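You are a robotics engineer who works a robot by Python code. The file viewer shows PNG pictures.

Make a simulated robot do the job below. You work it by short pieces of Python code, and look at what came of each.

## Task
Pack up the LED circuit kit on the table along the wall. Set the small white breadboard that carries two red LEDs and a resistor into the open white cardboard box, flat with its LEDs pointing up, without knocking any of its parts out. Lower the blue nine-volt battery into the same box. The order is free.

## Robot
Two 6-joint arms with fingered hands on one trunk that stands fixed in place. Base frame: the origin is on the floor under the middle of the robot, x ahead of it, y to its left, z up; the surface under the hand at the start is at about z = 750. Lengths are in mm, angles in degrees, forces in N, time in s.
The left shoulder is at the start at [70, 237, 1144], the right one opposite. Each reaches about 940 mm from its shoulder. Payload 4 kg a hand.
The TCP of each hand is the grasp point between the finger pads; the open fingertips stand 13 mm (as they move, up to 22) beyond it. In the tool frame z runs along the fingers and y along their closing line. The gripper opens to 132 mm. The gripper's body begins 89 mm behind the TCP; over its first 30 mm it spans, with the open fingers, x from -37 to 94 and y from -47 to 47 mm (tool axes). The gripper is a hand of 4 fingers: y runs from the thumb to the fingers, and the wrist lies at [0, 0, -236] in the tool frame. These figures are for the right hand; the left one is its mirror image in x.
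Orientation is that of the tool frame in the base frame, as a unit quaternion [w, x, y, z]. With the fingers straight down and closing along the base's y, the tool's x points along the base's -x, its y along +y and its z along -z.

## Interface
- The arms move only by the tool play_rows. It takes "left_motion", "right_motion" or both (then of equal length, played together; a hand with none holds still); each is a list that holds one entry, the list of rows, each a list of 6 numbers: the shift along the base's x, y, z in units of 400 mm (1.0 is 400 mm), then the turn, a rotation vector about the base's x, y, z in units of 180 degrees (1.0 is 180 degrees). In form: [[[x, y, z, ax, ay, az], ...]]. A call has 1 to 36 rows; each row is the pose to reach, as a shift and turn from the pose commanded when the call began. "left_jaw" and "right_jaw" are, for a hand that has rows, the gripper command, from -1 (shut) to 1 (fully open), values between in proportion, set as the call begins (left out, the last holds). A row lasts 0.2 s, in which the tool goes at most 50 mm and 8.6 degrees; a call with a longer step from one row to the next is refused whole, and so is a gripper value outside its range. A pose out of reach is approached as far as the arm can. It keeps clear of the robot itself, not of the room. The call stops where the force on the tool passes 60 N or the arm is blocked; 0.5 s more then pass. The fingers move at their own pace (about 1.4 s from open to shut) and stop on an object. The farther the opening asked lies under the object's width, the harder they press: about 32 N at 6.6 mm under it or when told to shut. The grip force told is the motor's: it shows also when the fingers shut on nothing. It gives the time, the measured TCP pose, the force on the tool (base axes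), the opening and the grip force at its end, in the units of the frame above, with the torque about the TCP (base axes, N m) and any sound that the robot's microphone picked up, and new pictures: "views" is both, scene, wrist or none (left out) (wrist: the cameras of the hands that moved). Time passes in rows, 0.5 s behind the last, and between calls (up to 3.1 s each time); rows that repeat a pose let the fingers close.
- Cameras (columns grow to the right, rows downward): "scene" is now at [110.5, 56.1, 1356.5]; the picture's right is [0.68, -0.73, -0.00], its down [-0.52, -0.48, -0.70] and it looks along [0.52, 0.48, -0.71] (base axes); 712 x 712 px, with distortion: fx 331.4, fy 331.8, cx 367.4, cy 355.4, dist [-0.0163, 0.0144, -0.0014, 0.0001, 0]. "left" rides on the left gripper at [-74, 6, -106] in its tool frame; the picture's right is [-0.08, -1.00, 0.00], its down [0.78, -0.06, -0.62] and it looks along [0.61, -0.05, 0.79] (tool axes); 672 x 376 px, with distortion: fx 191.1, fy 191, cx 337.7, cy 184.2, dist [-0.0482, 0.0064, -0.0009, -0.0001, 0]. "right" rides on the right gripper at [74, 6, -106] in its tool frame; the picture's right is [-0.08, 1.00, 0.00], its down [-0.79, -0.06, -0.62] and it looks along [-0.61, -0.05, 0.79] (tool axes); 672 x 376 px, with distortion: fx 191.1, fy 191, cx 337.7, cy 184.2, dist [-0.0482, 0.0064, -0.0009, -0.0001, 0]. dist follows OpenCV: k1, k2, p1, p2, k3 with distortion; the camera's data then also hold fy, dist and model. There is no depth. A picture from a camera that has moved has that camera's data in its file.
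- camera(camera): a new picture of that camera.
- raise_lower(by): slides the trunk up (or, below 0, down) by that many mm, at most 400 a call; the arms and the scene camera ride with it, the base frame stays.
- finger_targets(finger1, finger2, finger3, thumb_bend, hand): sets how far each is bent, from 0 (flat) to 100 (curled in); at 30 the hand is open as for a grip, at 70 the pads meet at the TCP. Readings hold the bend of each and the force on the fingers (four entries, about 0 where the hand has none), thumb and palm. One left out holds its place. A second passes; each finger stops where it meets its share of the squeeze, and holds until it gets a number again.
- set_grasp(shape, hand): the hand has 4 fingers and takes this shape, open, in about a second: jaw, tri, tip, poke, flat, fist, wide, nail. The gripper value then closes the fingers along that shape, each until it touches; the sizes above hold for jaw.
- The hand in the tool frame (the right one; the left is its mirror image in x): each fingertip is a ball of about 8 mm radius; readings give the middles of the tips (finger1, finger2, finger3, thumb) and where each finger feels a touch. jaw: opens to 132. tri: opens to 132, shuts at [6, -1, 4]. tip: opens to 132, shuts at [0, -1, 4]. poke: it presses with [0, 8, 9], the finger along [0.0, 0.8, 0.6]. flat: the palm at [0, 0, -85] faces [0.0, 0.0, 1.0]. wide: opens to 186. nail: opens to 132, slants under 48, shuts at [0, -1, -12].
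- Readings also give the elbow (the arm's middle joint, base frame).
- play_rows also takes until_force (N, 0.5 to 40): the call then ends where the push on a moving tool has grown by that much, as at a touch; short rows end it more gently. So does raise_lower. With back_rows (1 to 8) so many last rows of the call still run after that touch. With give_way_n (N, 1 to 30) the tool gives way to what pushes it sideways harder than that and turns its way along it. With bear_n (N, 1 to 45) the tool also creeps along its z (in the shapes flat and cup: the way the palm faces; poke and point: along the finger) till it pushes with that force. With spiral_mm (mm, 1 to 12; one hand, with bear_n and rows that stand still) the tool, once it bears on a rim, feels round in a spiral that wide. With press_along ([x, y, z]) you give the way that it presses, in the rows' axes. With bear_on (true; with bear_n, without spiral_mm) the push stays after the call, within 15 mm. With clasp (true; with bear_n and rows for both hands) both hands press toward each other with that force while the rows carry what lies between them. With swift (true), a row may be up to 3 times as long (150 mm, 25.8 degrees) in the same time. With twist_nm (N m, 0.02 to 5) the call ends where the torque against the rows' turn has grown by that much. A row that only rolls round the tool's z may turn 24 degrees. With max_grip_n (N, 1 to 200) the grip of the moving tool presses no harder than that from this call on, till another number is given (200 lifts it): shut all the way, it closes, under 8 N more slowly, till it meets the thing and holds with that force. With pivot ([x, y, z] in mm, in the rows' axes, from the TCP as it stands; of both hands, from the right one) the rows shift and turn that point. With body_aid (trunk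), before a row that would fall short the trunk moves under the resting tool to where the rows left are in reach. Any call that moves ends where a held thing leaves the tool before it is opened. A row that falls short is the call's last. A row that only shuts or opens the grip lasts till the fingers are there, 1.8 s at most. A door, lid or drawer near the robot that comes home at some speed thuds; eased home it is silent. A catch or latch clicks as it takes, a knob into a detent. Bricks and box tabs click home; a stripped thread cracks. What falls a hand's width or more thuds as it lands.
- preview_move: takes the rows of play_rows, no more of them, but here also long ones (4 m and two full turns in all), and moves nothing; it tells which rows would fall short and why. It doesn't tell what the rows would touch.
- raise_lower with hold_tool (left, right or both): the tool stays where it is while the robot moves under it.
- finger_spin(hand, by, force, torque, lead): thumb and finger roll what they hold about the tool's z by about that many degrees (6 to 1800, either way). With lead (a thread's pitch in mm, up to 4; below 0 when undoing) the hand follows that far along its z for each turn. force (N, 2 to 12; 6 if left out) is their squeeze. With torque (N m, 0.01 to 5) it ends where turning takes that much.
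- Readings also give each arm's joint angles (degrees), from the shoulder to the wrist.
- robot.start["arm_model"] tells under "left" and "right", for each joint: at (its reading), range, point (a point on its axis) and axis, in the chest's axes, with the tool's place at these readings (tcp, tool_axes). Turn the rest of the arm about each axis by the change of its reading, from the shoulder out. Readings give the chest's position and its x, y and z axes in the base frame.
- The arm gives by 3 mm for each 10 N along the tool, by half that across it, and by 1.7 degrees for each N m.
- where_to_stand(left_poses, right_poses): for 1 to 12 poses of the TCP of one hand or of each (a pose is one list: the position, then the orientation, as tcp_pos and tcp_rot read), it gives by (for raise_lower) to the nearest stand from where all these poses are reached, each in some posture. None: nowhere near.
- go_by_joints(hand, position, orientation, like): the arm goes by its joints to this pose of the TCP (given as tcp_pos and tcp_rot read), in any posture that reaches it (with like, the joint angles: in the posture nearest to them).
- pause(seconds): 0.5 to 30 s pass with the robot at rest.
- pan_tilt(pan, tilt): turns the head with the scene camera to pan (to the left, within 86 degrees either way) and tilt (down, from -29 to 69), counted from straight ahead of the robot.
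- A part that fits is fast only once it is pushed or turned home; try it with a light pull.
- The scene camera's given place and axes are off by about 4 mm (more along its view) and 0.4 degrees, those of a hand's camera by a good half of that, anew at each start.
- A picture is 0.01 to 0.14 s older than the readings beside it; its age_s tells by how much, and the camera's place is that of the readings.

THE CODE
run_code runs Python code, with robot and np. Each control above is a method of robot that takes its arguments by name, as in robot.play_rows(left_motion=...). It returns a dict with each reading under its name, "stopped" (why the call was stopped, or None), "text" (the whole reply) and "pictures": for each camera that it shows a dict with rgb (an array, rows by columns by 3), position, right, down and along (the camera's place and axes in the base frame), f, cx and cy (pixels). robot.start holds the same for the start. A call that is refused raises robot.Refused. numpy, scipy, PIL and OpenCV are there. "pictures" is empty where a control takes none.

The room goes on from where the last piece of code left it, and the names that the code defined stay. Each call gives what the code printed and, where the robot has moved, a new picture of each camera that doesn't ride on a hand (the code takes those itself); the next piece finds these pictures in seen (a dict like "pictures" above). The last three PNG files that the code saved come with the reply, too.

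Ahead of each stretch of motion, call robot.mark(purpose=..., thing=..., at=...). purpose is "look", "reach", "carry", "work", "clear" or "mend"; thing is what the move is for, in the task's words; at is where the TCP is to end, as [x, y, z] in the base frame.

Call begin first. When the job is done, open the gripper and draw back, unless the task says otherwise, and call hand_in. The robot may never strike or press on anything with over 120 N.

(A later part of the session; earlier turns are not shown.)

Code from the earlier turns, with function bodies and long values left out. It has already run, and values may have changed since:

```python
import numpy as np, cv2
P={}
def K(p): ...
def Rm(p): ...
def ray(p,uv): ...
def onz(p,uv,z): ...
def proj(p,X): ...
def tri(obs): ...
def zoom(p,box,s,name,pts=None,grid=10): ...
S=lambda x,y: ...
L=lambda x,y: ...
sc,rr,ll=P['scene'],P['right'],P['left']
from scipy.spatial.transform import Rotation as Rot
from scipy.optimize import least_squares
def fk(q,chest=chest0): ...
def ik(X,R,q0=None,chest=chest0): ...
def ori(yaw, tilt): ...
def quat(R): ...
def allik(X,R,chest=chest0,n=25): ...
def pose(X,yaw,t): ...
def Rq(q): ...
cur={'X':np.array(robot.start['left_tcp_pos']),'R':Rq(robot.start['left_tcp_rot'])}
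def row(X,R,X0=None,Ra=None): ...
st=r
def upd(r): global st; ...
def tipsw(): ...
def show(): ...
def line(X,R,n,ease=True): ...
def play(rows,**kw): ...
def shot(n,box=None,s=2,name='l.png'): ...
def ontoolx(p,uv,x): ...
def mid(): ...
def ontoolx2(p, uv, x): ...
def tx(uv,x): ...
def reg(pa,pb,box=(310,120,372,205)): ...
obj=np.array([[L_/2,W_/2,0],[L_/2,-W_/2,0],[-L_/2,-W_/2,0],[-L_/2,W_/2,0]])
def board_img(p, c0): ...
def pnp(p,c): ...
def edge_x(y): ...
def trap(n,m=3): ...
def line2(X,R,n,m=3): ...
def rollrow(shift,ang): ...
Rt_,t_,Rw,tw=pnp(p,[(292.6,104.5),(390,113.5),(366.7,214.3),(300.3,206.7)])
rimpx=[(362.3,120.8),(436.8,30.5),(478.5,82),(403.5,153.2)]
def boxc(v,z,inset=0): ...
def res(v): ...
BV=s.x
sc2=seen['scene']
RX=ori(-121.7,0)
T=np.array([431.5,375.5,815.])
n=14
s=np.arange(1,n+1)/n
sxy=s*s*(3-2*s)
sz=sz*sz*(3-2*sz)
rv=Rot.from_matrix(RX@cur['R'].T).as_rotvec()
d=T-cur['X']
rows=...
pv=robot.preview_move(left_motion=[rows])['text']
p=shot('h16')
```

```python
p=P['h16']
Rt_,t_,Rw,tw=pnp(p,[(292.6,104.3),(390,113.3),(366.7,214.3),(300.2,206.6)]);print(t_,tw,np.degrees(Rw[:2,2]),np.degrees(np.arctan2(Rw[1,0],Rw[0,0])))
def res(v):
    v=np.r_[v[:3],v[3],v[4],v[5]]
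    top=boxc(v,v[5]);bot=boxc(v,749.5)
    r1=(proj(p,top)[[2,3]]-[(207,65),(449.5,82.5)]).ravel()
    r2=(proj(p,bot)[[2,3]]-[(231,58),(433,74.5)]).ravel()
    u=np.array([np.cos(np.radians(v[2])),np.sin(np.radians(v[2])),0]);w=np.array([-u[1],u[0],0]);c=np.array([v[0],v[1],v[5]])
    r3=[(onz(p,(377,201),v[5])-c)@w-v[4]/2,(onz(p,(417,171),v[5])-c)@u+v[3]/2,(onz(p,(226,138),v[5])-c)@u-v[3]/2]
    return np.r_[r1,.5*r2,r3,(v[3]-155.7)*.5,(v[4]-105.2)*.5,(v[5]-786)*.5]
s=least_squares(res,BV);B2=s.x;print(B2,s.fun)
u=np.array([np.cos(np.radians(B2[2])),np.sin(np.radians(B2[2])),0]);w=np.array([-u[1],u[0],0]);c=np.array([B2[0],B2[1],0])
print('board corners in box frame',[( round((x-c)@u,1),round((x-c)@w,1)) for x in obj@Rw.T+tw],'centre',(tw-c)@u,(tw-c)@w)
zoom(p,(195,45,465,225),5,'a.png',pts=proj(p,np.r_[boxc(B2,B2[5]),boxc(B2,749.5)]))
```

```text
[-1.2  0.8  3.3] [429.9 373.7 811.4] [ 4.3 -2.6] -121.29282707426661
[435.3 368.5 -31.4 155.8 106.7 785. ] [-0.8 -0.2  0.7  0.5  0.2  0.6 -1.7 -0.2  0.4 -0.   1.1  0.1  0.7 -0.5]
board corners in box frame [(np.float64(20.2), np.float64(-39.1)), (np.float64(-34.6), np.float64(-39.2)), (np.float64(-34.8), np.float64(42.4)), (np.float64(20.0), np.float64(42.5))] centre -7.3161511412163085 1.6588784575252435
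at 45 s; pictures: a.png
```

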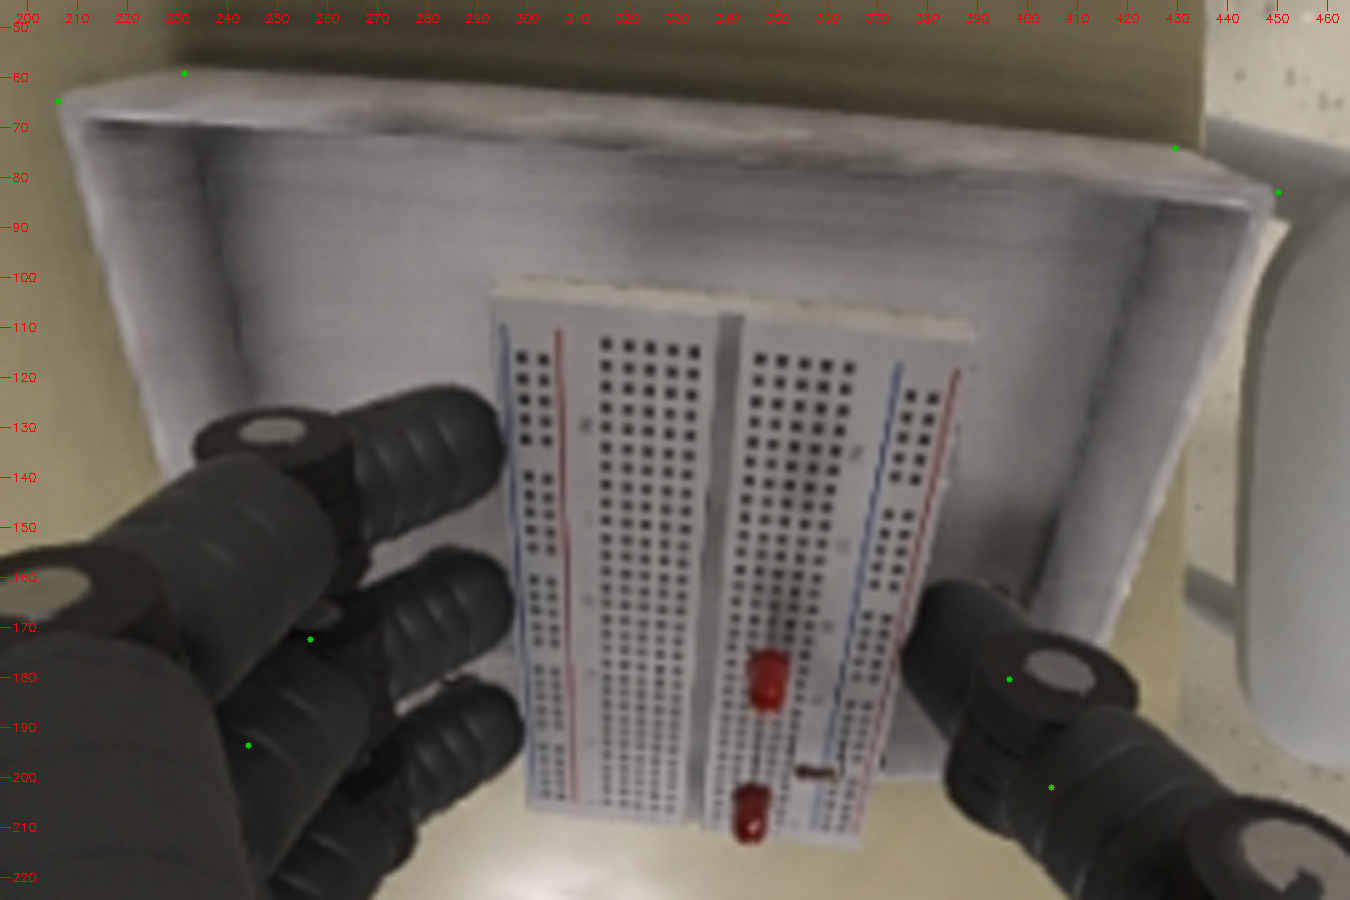

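```python
sh=-4.7*u-1.7*w
zs=[811,805,799,793,787,781,776,773,771,769.5,768,767,766,765,764,763]
rows=[[float(v) for v in np.r_[sh[:2]*min(1,(i+1)/3)/400,(z-cur['X'][2])/400,0,0,0]] for i,z in enumerate(zs)]
robot.mark(purpose='carry',thing='small white breadboard',at=[float(cur['X'][0]+sh[0]),float(cur['X'][1]+sh[1]),767.])
play(rows,until_force=2.0);print(st.get('left_touch'))
p=shot('h17');zoom(p,(215,50,475,255),5,'a.png')
print(reg(P['h15'],p))
```

```text
stopped stopped in row 13 (left hand): the force on the tool changed by as much as was asked; the commanded pose now lies on the row's line, as far along as the tool got tcp [426.8 375.7 768.8] F [0.0, -0.8, -0.3] gap 51.6 grip 3.2 ff [1.3, 1.3, 1.1, 0.0, 4.1, 0.0]
q [-2.3, 29.9, 0.0, 108.3, 30.8, -103.4, -22.5] chest [-1.1, -0.2, 1264.0] bend [53.0, 54.0, 54.0, 55.0]
tips tool [[-23.1, 35.1, 5.5], [-0.3, 34.9, 5.2], [24.2, 35.3, 4.8], [-0.1, -34.9, 3.9]]
tips base [[444.5, 337.5, 763.5], [456.3, 357.0, 763.8], [469.6, 377.6, 764.2], [397.1, 394.0, 764.7]]
>> left joints allow a turn about the tool's z of: [150.0, -190.0]
>> stopped in row 13 (left hand): the force on the tool changed by as much as was asked; the commanded pose now lies on the row's line, as far along as the tool got
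[[-22.6, 27.1, 5.9], [0.4, 28.1, 5.7], [23.2, 28.1, 5.7], [-0.5, -26.7, 4.1]]
(0.687, [[1.06, 1.55], [-2.58, 21.13], [-1.96, 2.2], [1.68, -17.38]])
at 49 s; pictures: scene, l.png, a.png
```

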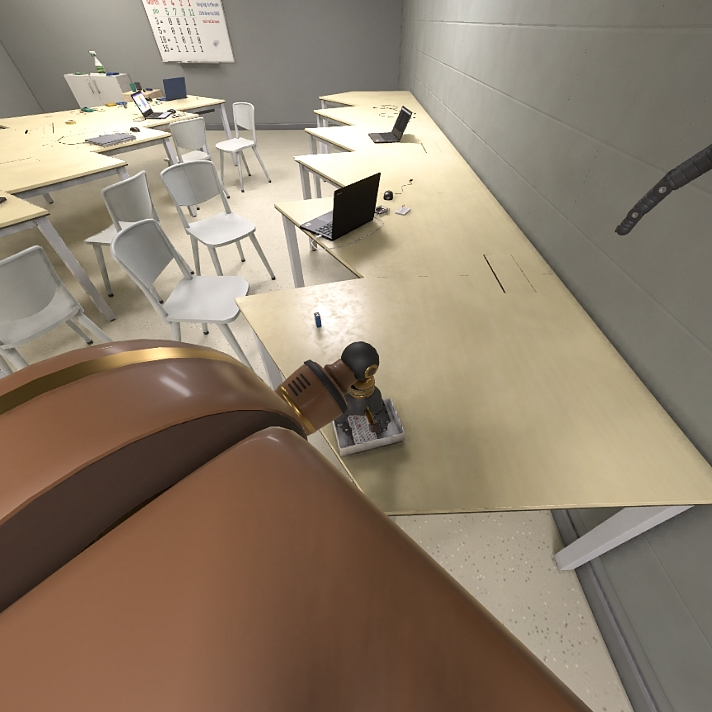

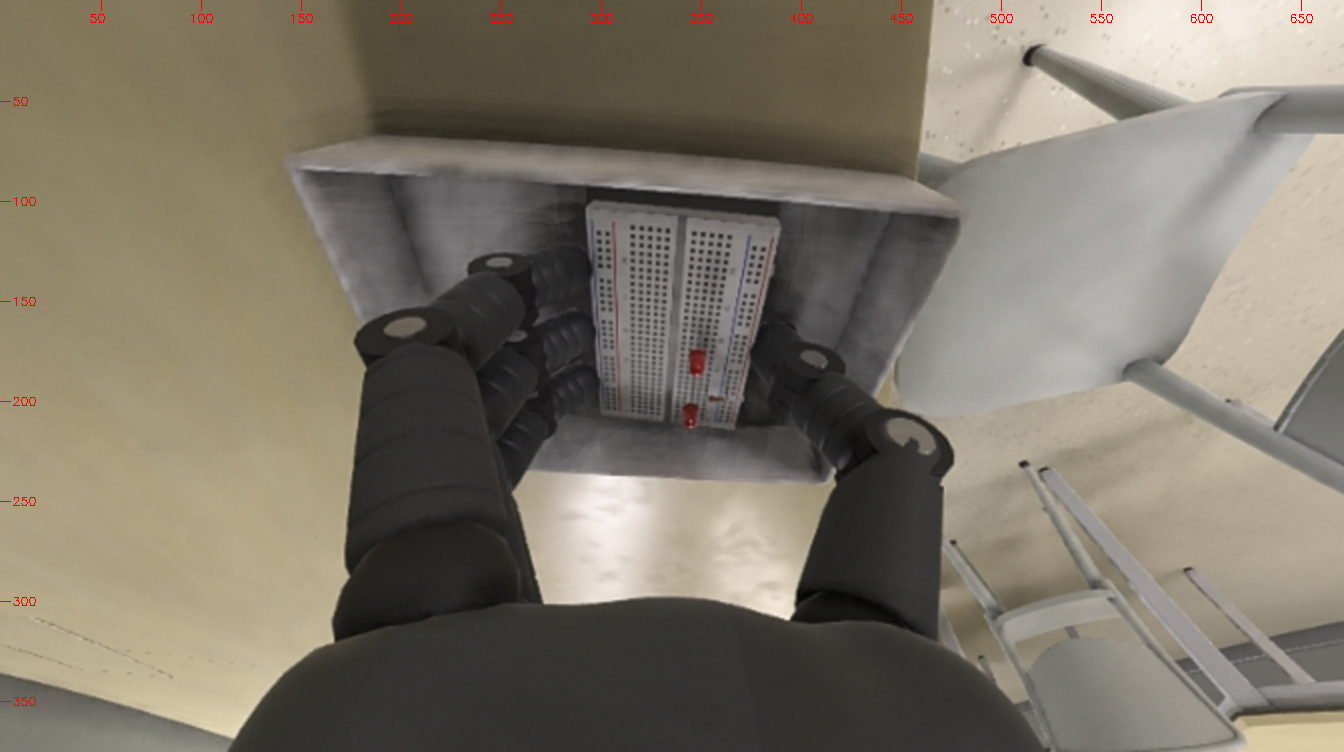

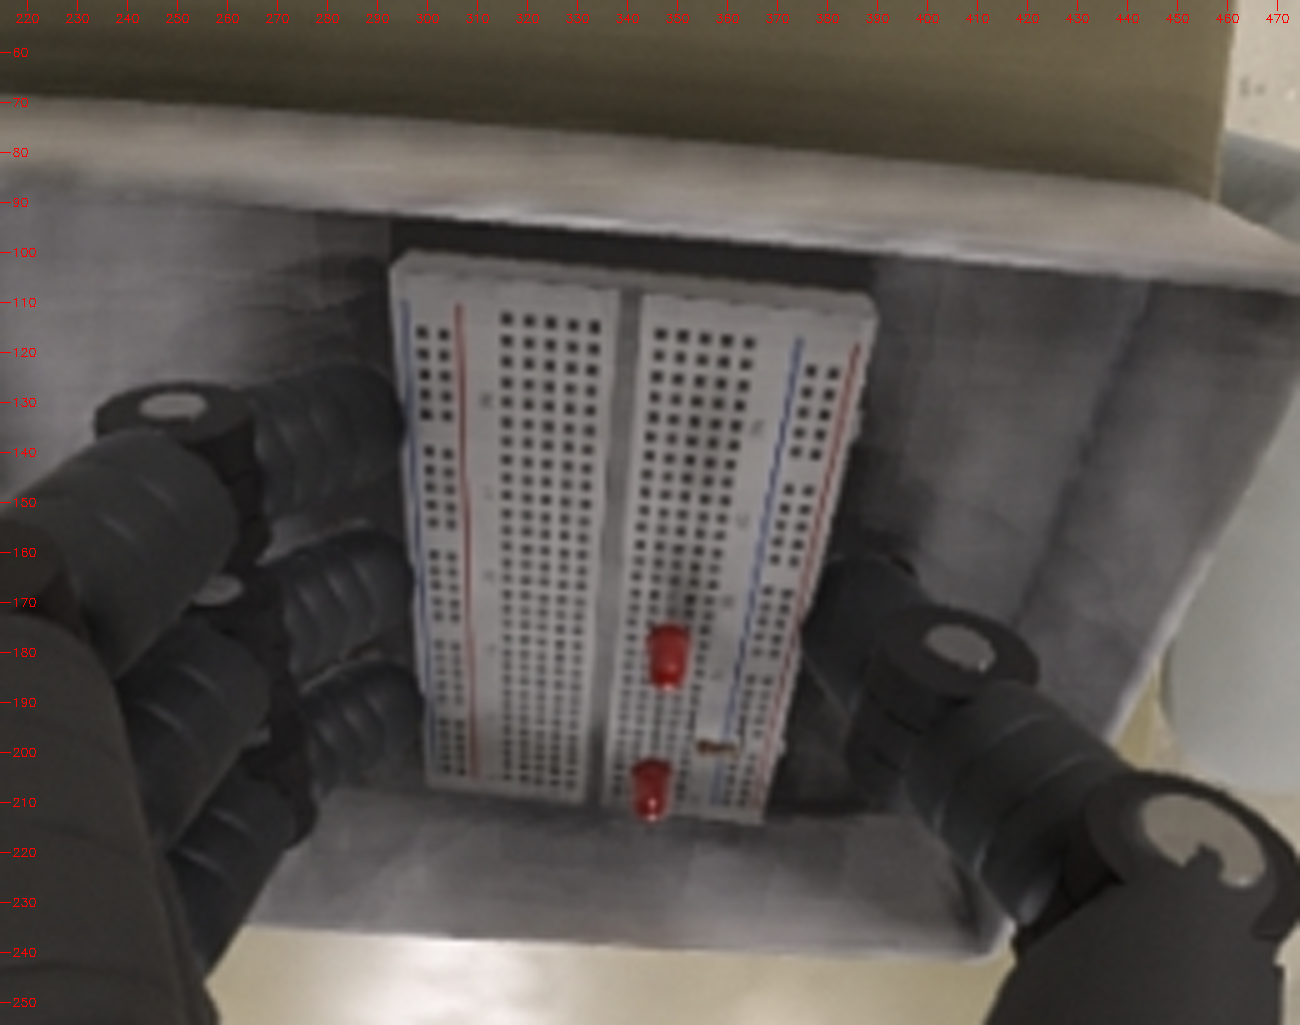

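```python
play([[0,0,-0.7/400,0,0,0],[0,0,-1.2/400,0,0,0]],bear_n=2,press_along=[0,0,-1]);print(st.get('left_touch'))
robot.mark(purpose='clear',thing='small white breadboard',at=[float(cur['X'][0]),float(cur['X'][1]),830.])
play([[0,0,0,0,0,0]]*2,left_jaw=-0.02);print(st.get('left_touch'))
p=shot('h18');zoom(p,(215,50,475,255),5,'a.png')
```

```text
stopped None tcp [427.4 375.4 769.1] F [-0.5, 1.1, 6.5] gap 51.7 grip 4.3 ff [3.7, 2.6, 1.7, 0.0, 6.5, 0.0]
q [-2.3, 29.8, 0.0, 108.2, 30.7, -103.2, -22.5] chest [-1.6, -0.5, 1264.1] bend [54.0, 54.0, 54.0, 55.0]
tips tool [[-23.3, 35.3, 5.3], [-0.3, 34.9, 5.2], [24.2, 35.3, 4.8], [-0.1, -34.9, 3.9]]
tips base [[445.1, 337.0, 764.0], [456.9, 356.7, 764.2], [470.2, 377.3, 764.6], [397.7, 393.7, 764.9]]
>> left joints allow a turn about the tool's z of: [150.0, -190.0]
[[-22.9, 33.1, 11.4], [-0.5, 31.3, 10.6], [22.9, 29.6, 7.4], [-0.1, -32.1, 7.6]]
stopped None tcp [427.5 375.5 768.9] F [-0.5, -0.1, 1.1] gap 65.6 grip 0.0 ff [0.0, 0.0, 0.8, 0.0, 0.0, 0.1]
q [-2.3, 29.7, 0.0, 108.3, 30.6, -103.3, -22.6] chest [-1.2, -0.3, 1264.0] bend [50.0, 50.0, 50.0, 51.0]
tips tool [[-23.3, 41.9, 4.5], [-0.1, 41.7, 4.8], [23.6, 39.8, 5.0], [-0.1, -42.3, 4.0]]
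tips base [[450.8, 333.6, 764.6], [462.9, 353.4, 764.3], [473.8, 374.5, 764.2], [391.5, 397.7, 764.7]]
>> left joints allow a turn about the tool's z of: [150.0, -190.0]
[None, None, [22.1, 41.6, 14.9], None]
at 52 s; pictures: scene, l.png, a.png
```

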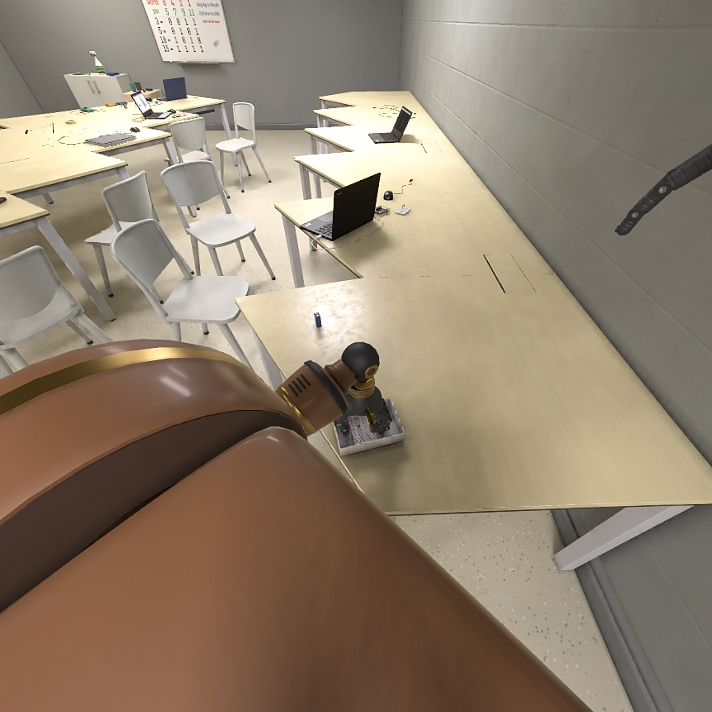

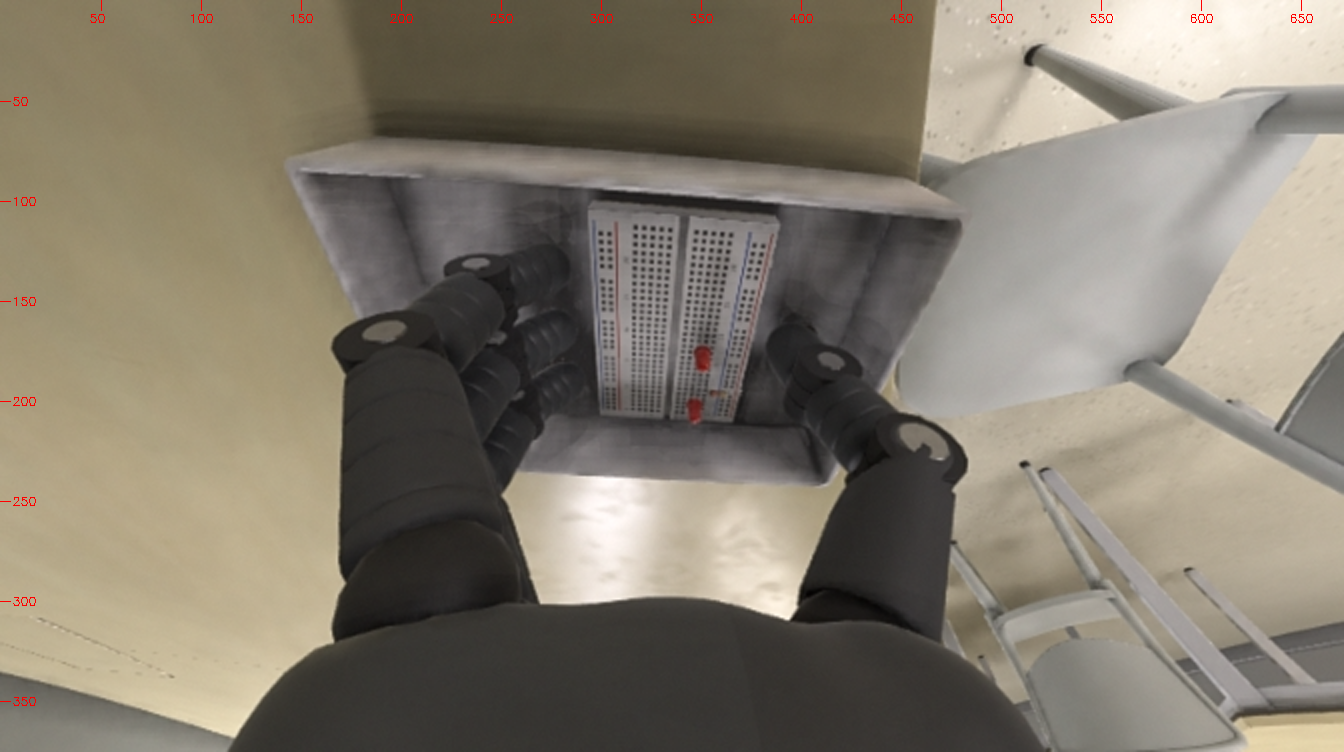

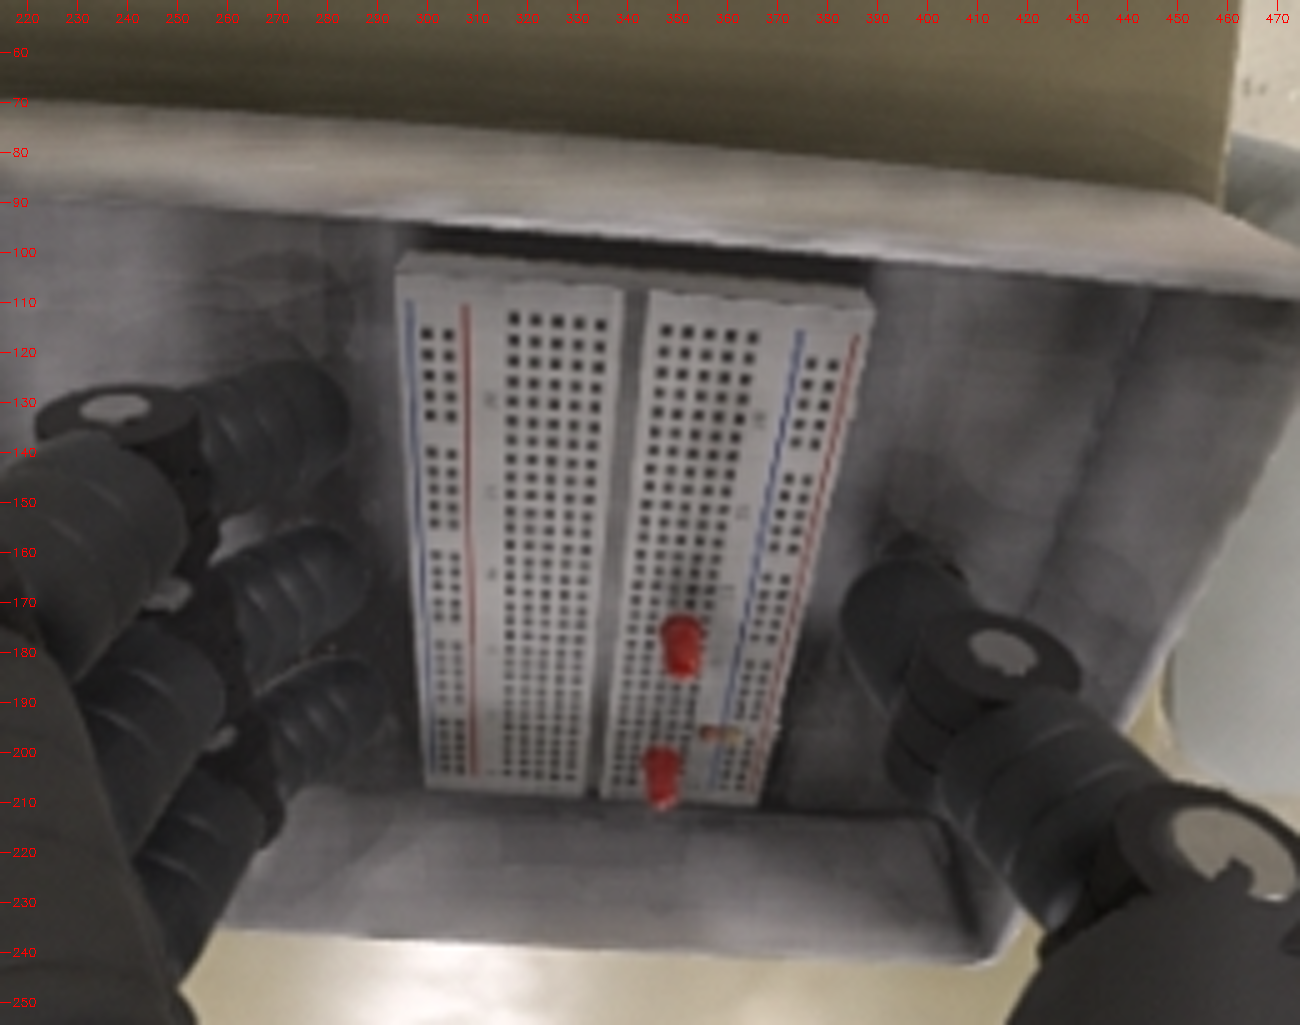

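```python
RA=ori(-117,-33);print(RA[:,2],RA[:,1])
GB=np.array([624,766,784.])-RA@np.array([0,-1,4.5])
H2=GB-50*RA[:,2]+[0,0,60];print(GB,H2)
ch=np.array(st['chest position']);q=np.array(st['left_joint angles'])
n=20;rv=Rot.from_matrix(RA@cur['R'].T).as_rotvec();d=H2-cur['X']
sm=lambda x:(lambda y:y*y*(3-2*y))(np.clip(x,0,1))
rows=[]
for i in range(1,n+1):
    a_=sm((i-3.5)/(n-3.5));z=62*sm(i/5.)+(d[2]-62)*a_
    rows.append([float(v) for v in np.r_[d[:2]*a_/400,z/400,rv*a_/np.pi]])
for r_ in rows[::2]+rows[-1:]:
    X=cur['X']+400*np.array(r_[:3]);q,e=ik(X,Rot.from_rotvec(np.pi*np.array(r_[3:])).as_matrix()@cur['R'],q,ch);print(X,q,round(e,1))
for X,R in [(GB,RA),([476,343,792],ori(-121.4,-33)),([476,343,840],ori(-121.4,-33))]:
    print('after trunk -60',ik(np.array(X,float),R,q,ch-[0,0,60]))
pv=robot.preview_move(left_motion=[rows])['text'];print(pv)
```

```text
[ 0.2  0.5 -0.8] [ 0.9 -0.5  0. ]
[623.8 763.4 787.8] [611.4 739.1 889.7]
[427.5 375.5 775.3] [  -1.7   30.     0.   108.6   31.1 -104.   -22.4] 0.0
[427.5 375.5 809.1] [  -0.4   32.8    0.   112.3   34.8 -107.9  -19.3] 0.0
[431.8 384.  832.3] [   1.1   35.6    0.   113.7   37.6 -109.7  -17.5] 0.0
[448.8 417.6 837.7] [   2.7   38.9    0.   110.6   37.6 -107.2  -19. ] 0.0
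[475.2 469.8 846.1] [   5.5   42.6    0.   105.    36.3 -103.3  -22.2] 0.0
[507.  532.6 856.3] [  9.7  45.    0.   97.1  32.9 -98.6 -27.3] 0.0
[540.2 598.3 866.9] [ 15.3  45.6   0.   87.3  27.7 -92.8 -33.4] 0.0
[571.  659.2 876.8] [ 22.1  44.9   0.   76.2  21.8 -85.9 -39.4] 0.0
[595.4 707.4 884.6] [ 28.9  43.8   0.   65.5  16.5 -79.  -44.2] 0.0
[609.5 735.3 889.1] [ 33.6  42.9   0.   58.   13.1 -74.  -47. ] 0.0
[611.4 739.1 889.7] [ 34.4  42.8   0.   56.9  12.6 -73.3 -47.3] 0.0
after trunk -60 (array([ 42.4,  39.7,   0. ,  38.4,   8.4, -61.5, -51.7]), np.float64(4.599217260096574e-13))
after trunk -60 (array([ -0.3,  -0.8,   0. , 120.4, -29. , -99.9, -41.8]), np.float64(1.994455796434983e-12))
after trunk -60 (array([   3.7,   -0.9,    0. ,  125. ,  -30.1, -107.4,  -46.2]), np.float64(3.7791083703918066e-13))
every row is in reach
left fingertips at the last pose, as now bent (base frame): [[640.0, 706.0, 871.0], [648.0, 723.0, 883.0], [655.0, 741.0, 896.0], [573.0, 761.0, 884.0]]
at 52 s; pictures: scene
```

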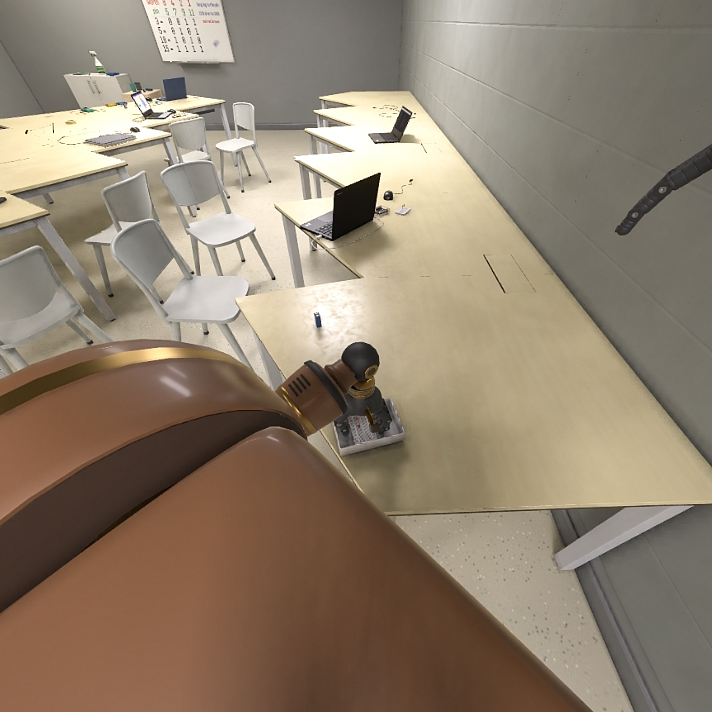

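```python
T=cur['X']+[0,0,62]
robot.mark(purpose='clear',thing='small white breadboard',at=T.tolist())
play(line(T,cur['R'],5))
p=shot('h19');zoom(p,(195,35,465,225),5,'a.png')
robot.mark(purpose='reach',thing='blue nine-volt battery',at=GB.tolist())
r=robot.set_grasp(shape='tip',hand='left');upd(r)
play(line(H2,RA,16),left_jaw=-0.1)
p=shot('h20')
r=robot.raise_lower(by=-60);upd(r);show()
p=shot('h21')
```

```text
stopped None tcp [424.  376.8 830.5] F [-0.5, 0.2, 0.2] gap 65.1 grip 0.0 ff [0.0, 0.1, 0.0, 0.0, 0.0, 0.1]
q [0.2, 34.9, 0.0, 115.0, 37.6, -110.3, -16.9] chest [-1.9, 0.2, 1262.4] bend [50.0, 50.0, 50.0, 51.0]
tips tool [[-22.4, 40.9, 4.9], [-0.3, 40.4, 4.8], [23.6, 39.8, 5.0], [-0.1, -42.3, 4.0]]
tips base [[447.1, 336.2, 825.8], [458.2, 355.3, 825.9], [470.3, 376.0, 825.8], [388.0, 398.9, 826.3]]
>> left joints allow a turn about the tool's z of: [150.0, -190.0]
stopped None tcp [611.8 739.7 888.4] F [0.3, 0.4, -0.5] gap 59.5 grip 0.1 ff [0.1, 0.1, 0.0, 0.0, 0.0, 0.0]
q [34.0, 43.0, 0.0, 57.3, 12.9, -73.7, -47.2] chest [-0.3, 0.7, 1264.1] bend [2.0, 52.0, 1.0, 52.0]
tips tool [[-24.0, 100.4, -9.7], [-0.3, 36.5, 4.2], [23.5, 102.7, -13.2], [0.2, -39.3, 3.9]]
tips base [[689.7, 671.5, 883.4], [645.2, 724.9, 884.6], [709.1, 704.3, 912.0], [577.8, 759.6, 885.3]]
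>> left joints allow a turn about the tool's z of: [120.0, -220.0]
stopped None tcp [610.4 739.8 830.4] F [0.0, -0.2, -0.2] gap 59.5 grip 0.0 ff [0.0, 0.0, 0.1, 0.1, 0.0, 0.1]
q [34.2, 43.1, 0.0, 57.4, 12.9, -73.8, -47.3] chest [0.5, -0.5, 1203.2] bend [2.0, 52.0, 1.0, 52.0]
tips tool [[-24.0, 100.4, -9.7], [-0.3, 36.5, 4.2], [23.5, 102.7, -13.2], [0.2, -39.3, 3.9]]
tips base [[688.4, 671.7, 825.3], [643.9, 725.1, 826.6], [707.7, 704.4, 854.1], [576.4, 759.6, 827.3]]
at 60 s; pictures: scene, a.png, l.png
```

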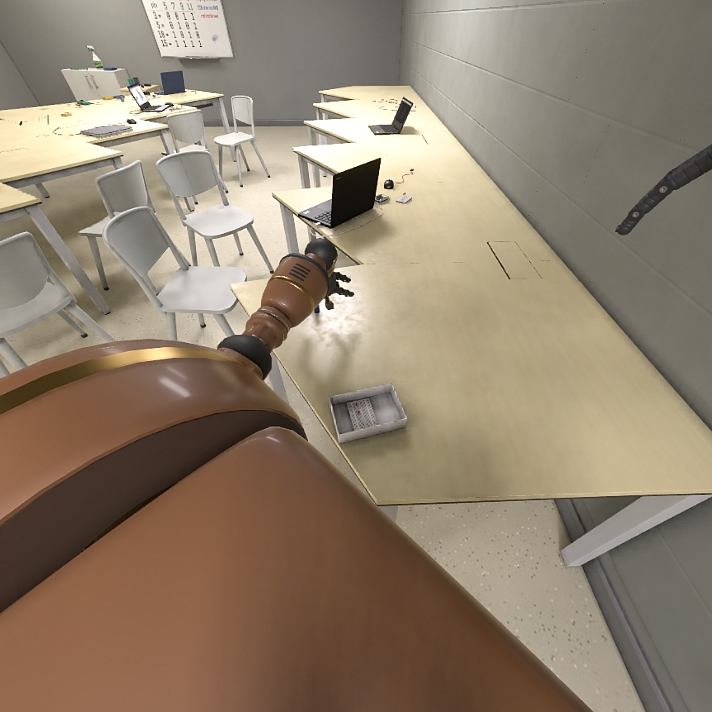

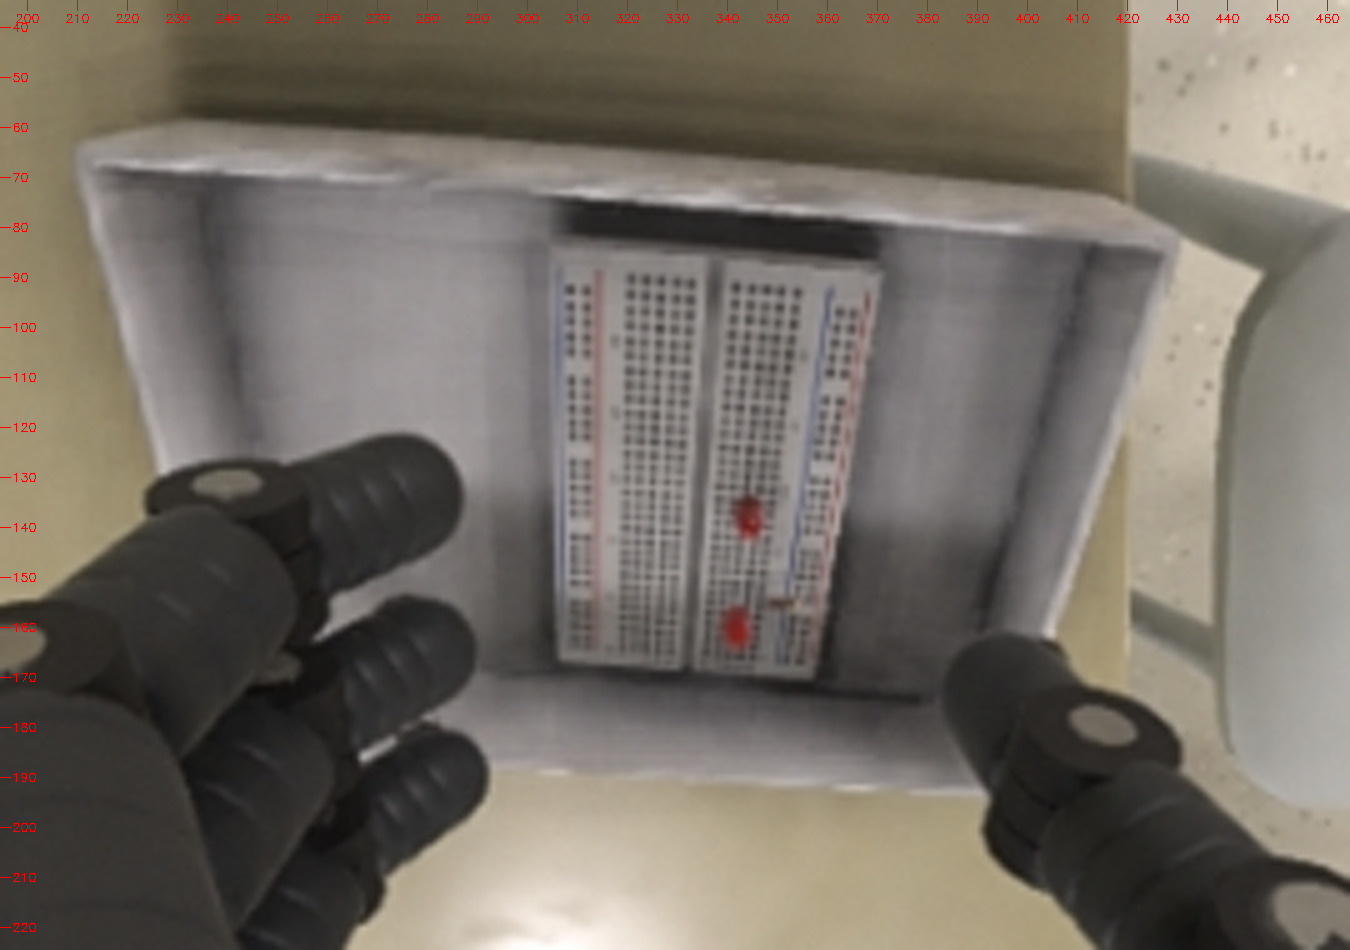

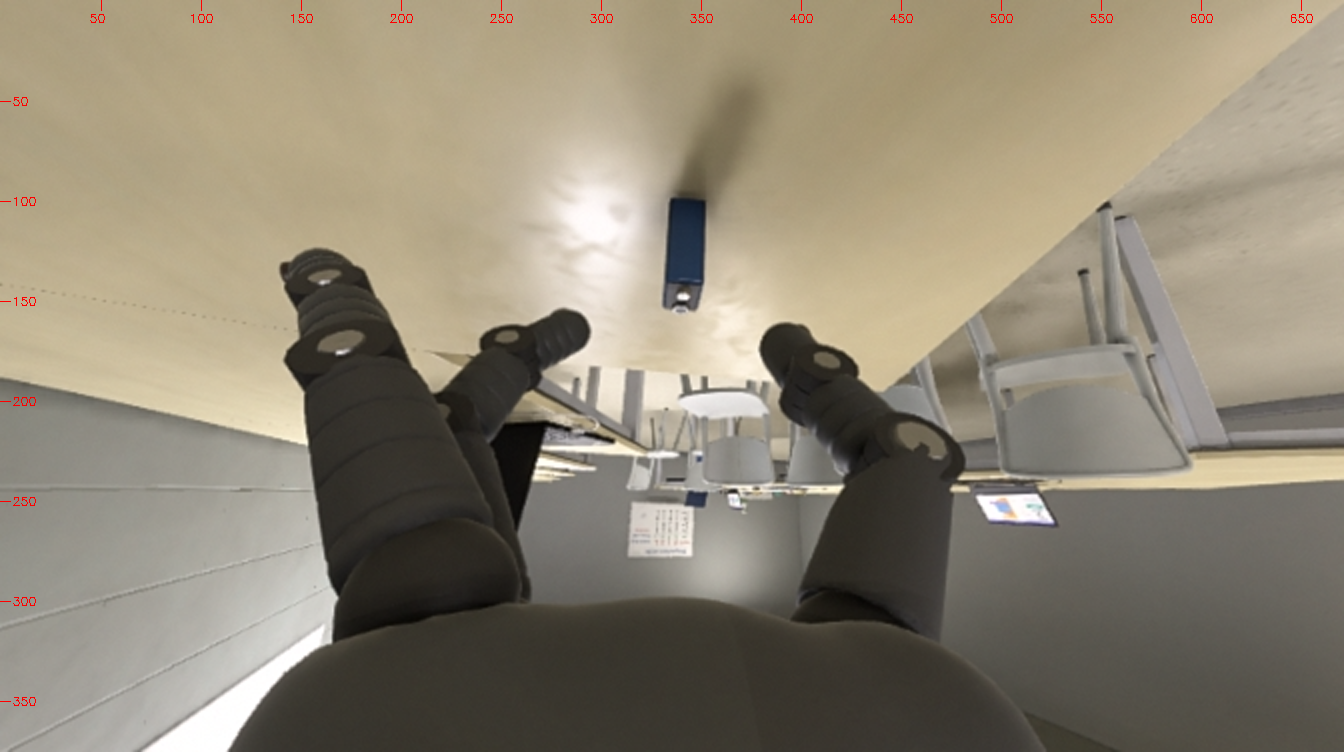

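```python
zoom(P['h21'],(315,88,370,165),14,'a.png')
zoom(P['h20'],(315,55,370,125),14,'b.png')
```

```text
at 60 s; pictures: a.png, b.png
```

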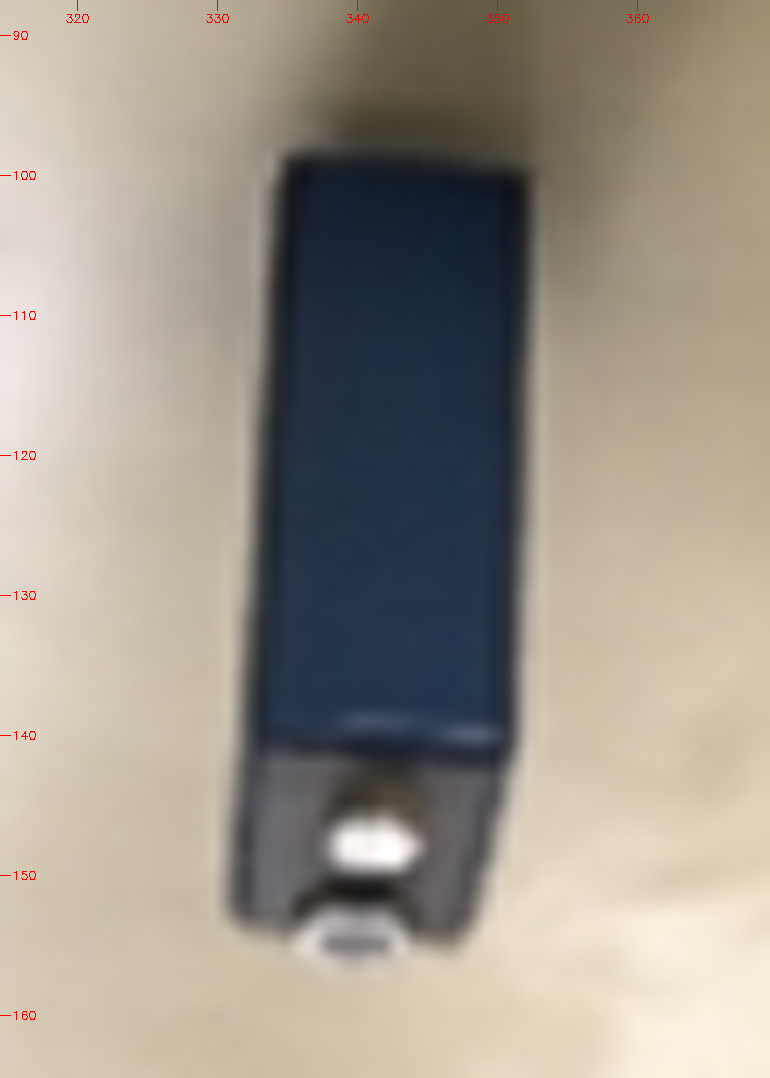

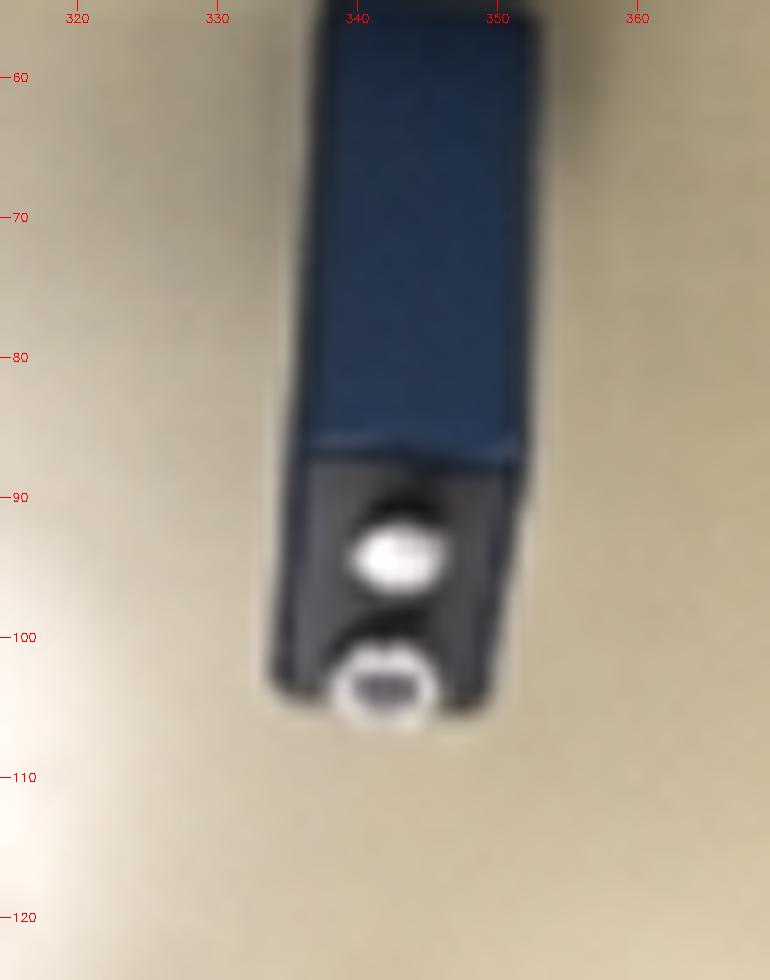

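```python
a,b=P['h21'],P['h20']
t1=tri([(a,(341.2,147.9)),(b,(343,94.3))]);t2=tri([(a,(339.7,154.8)),(b,(342,103.6))]);print(t1,t2)
print('foot',[onz(a,u,749.5) for u in [(334.5,98.3),(352.4,99.6)]])
for z in (794,796):
    top=np.array([onz(a,u,z) for u in [(332.2,139.8),(351.5,141.2),(347.8,155.4),(330.5,154)]]);topb=np.array([onz(b,u,z) for u in [(335,85.6),(352.3,86.6),(349.3,106),(333.5,104.6)]])
    for t_ in (top,topb):
        d=np.roll(t_,-1,0)-t_;print(z,t_.mean(0),np.linalg.norm(d,axis=1),np.degrees(np.arctan2(d[:,1],d[:,0])))
Tw=tipsw()
zoom(a,(255,140,420,200),8,'a.png',pts=proj(a,Tw))
```

```text
(array([618.5, 760.7, 797.2]), [1.0, 1.0]) (array([624.3, 771.9, 797. ]), [0.8, 0.8])
foot [array([622.5, 752.8, 749.5]), array([607.9, 760. , 749.5])]
794 [620.4 766.2 794. ] [15.8 25.  16.3 24.6] [ 153.    62.7  -28.5 -118.4]
794 [622.1 765.4 794. ] [16.2 25.8 16.8 25. ] [ 154.9   63.8  -27.7 -117.6]
796 [619.1 763.  796. ] [15.5 24.4 15.9 24. ] [ 153.    62.7  -28.5 -118.4]
796 [621.3 763.5 796. ] [16.  25.4 16.5 24.7] [ 154.9   63.8  -27.7 -117.6]
at 60 s; pictures: a.png
```

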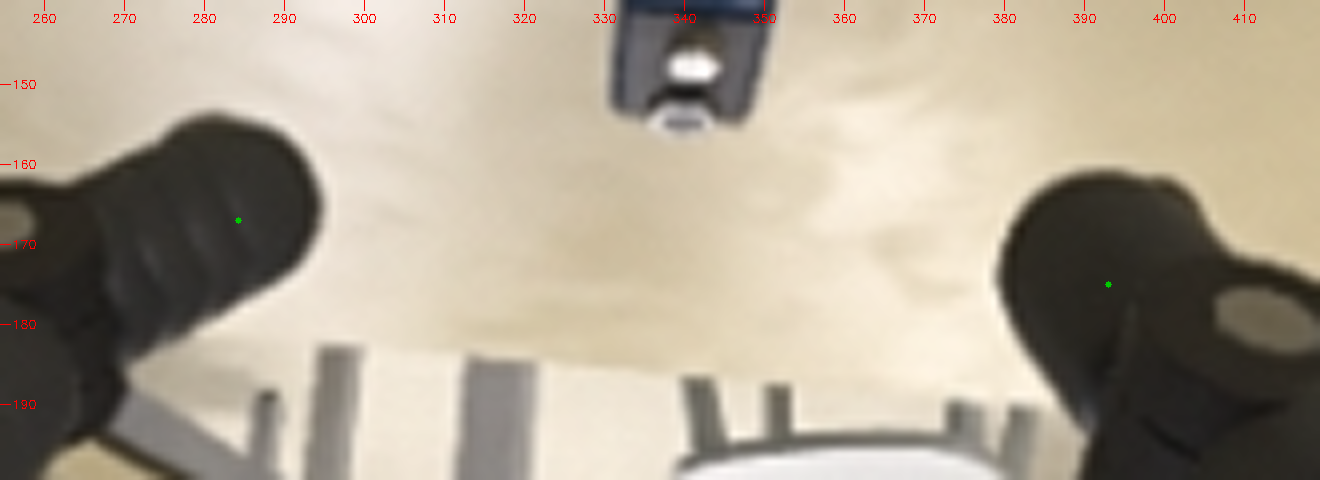

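```python
RA=ori(-117.4,-33)
GB=np.array([619.8,767.2,782.])-RA@np.array([0,-1,4.5]);print(GB)
robot.mark(purpose='reach',thing='blue nine-volt battery',at=GB.tolist())
play(line(GB,RA,7),left_jaw=-0.4,until_force=4)
p=shot('h22');zoom(p,(260,100,420,220),8,'a.png',pts=proj(p,tipsw()))
```

```text
[619.6 764.6 785.8]
stopped None tcp [620.9 763.7 784. ] F [-0.6, -0.8, 0.2] gap 39.1 grip 0.1 ff [0.0, 0.0, 0.1, 0.1, 0.1, 0.0]
q [40.6, 40.3, 0.0, 40.6, 9.8, -62.2, -51.9] chest [1.0, -0.3, 1203.2] bend [2.0, 58.0, 2.0, 58.0]
tips tool [[-23.7, 102.3, -12.7], [-0.3, 27.6, 6.4], [22.9, 100.7, -9.3], [0.3, -29.3, 3.7]]
tips base [[699.4, 692.8, 781.5], [646.9, 753.9, 778.4], [716.9, 729.9, 804.0], [595.9, 779.2, 781.1]]
>> left joints allow a turn about the tool's z of: [120.0, -220.0]
at 63 s; pictures: scene, l.png, a.png
```

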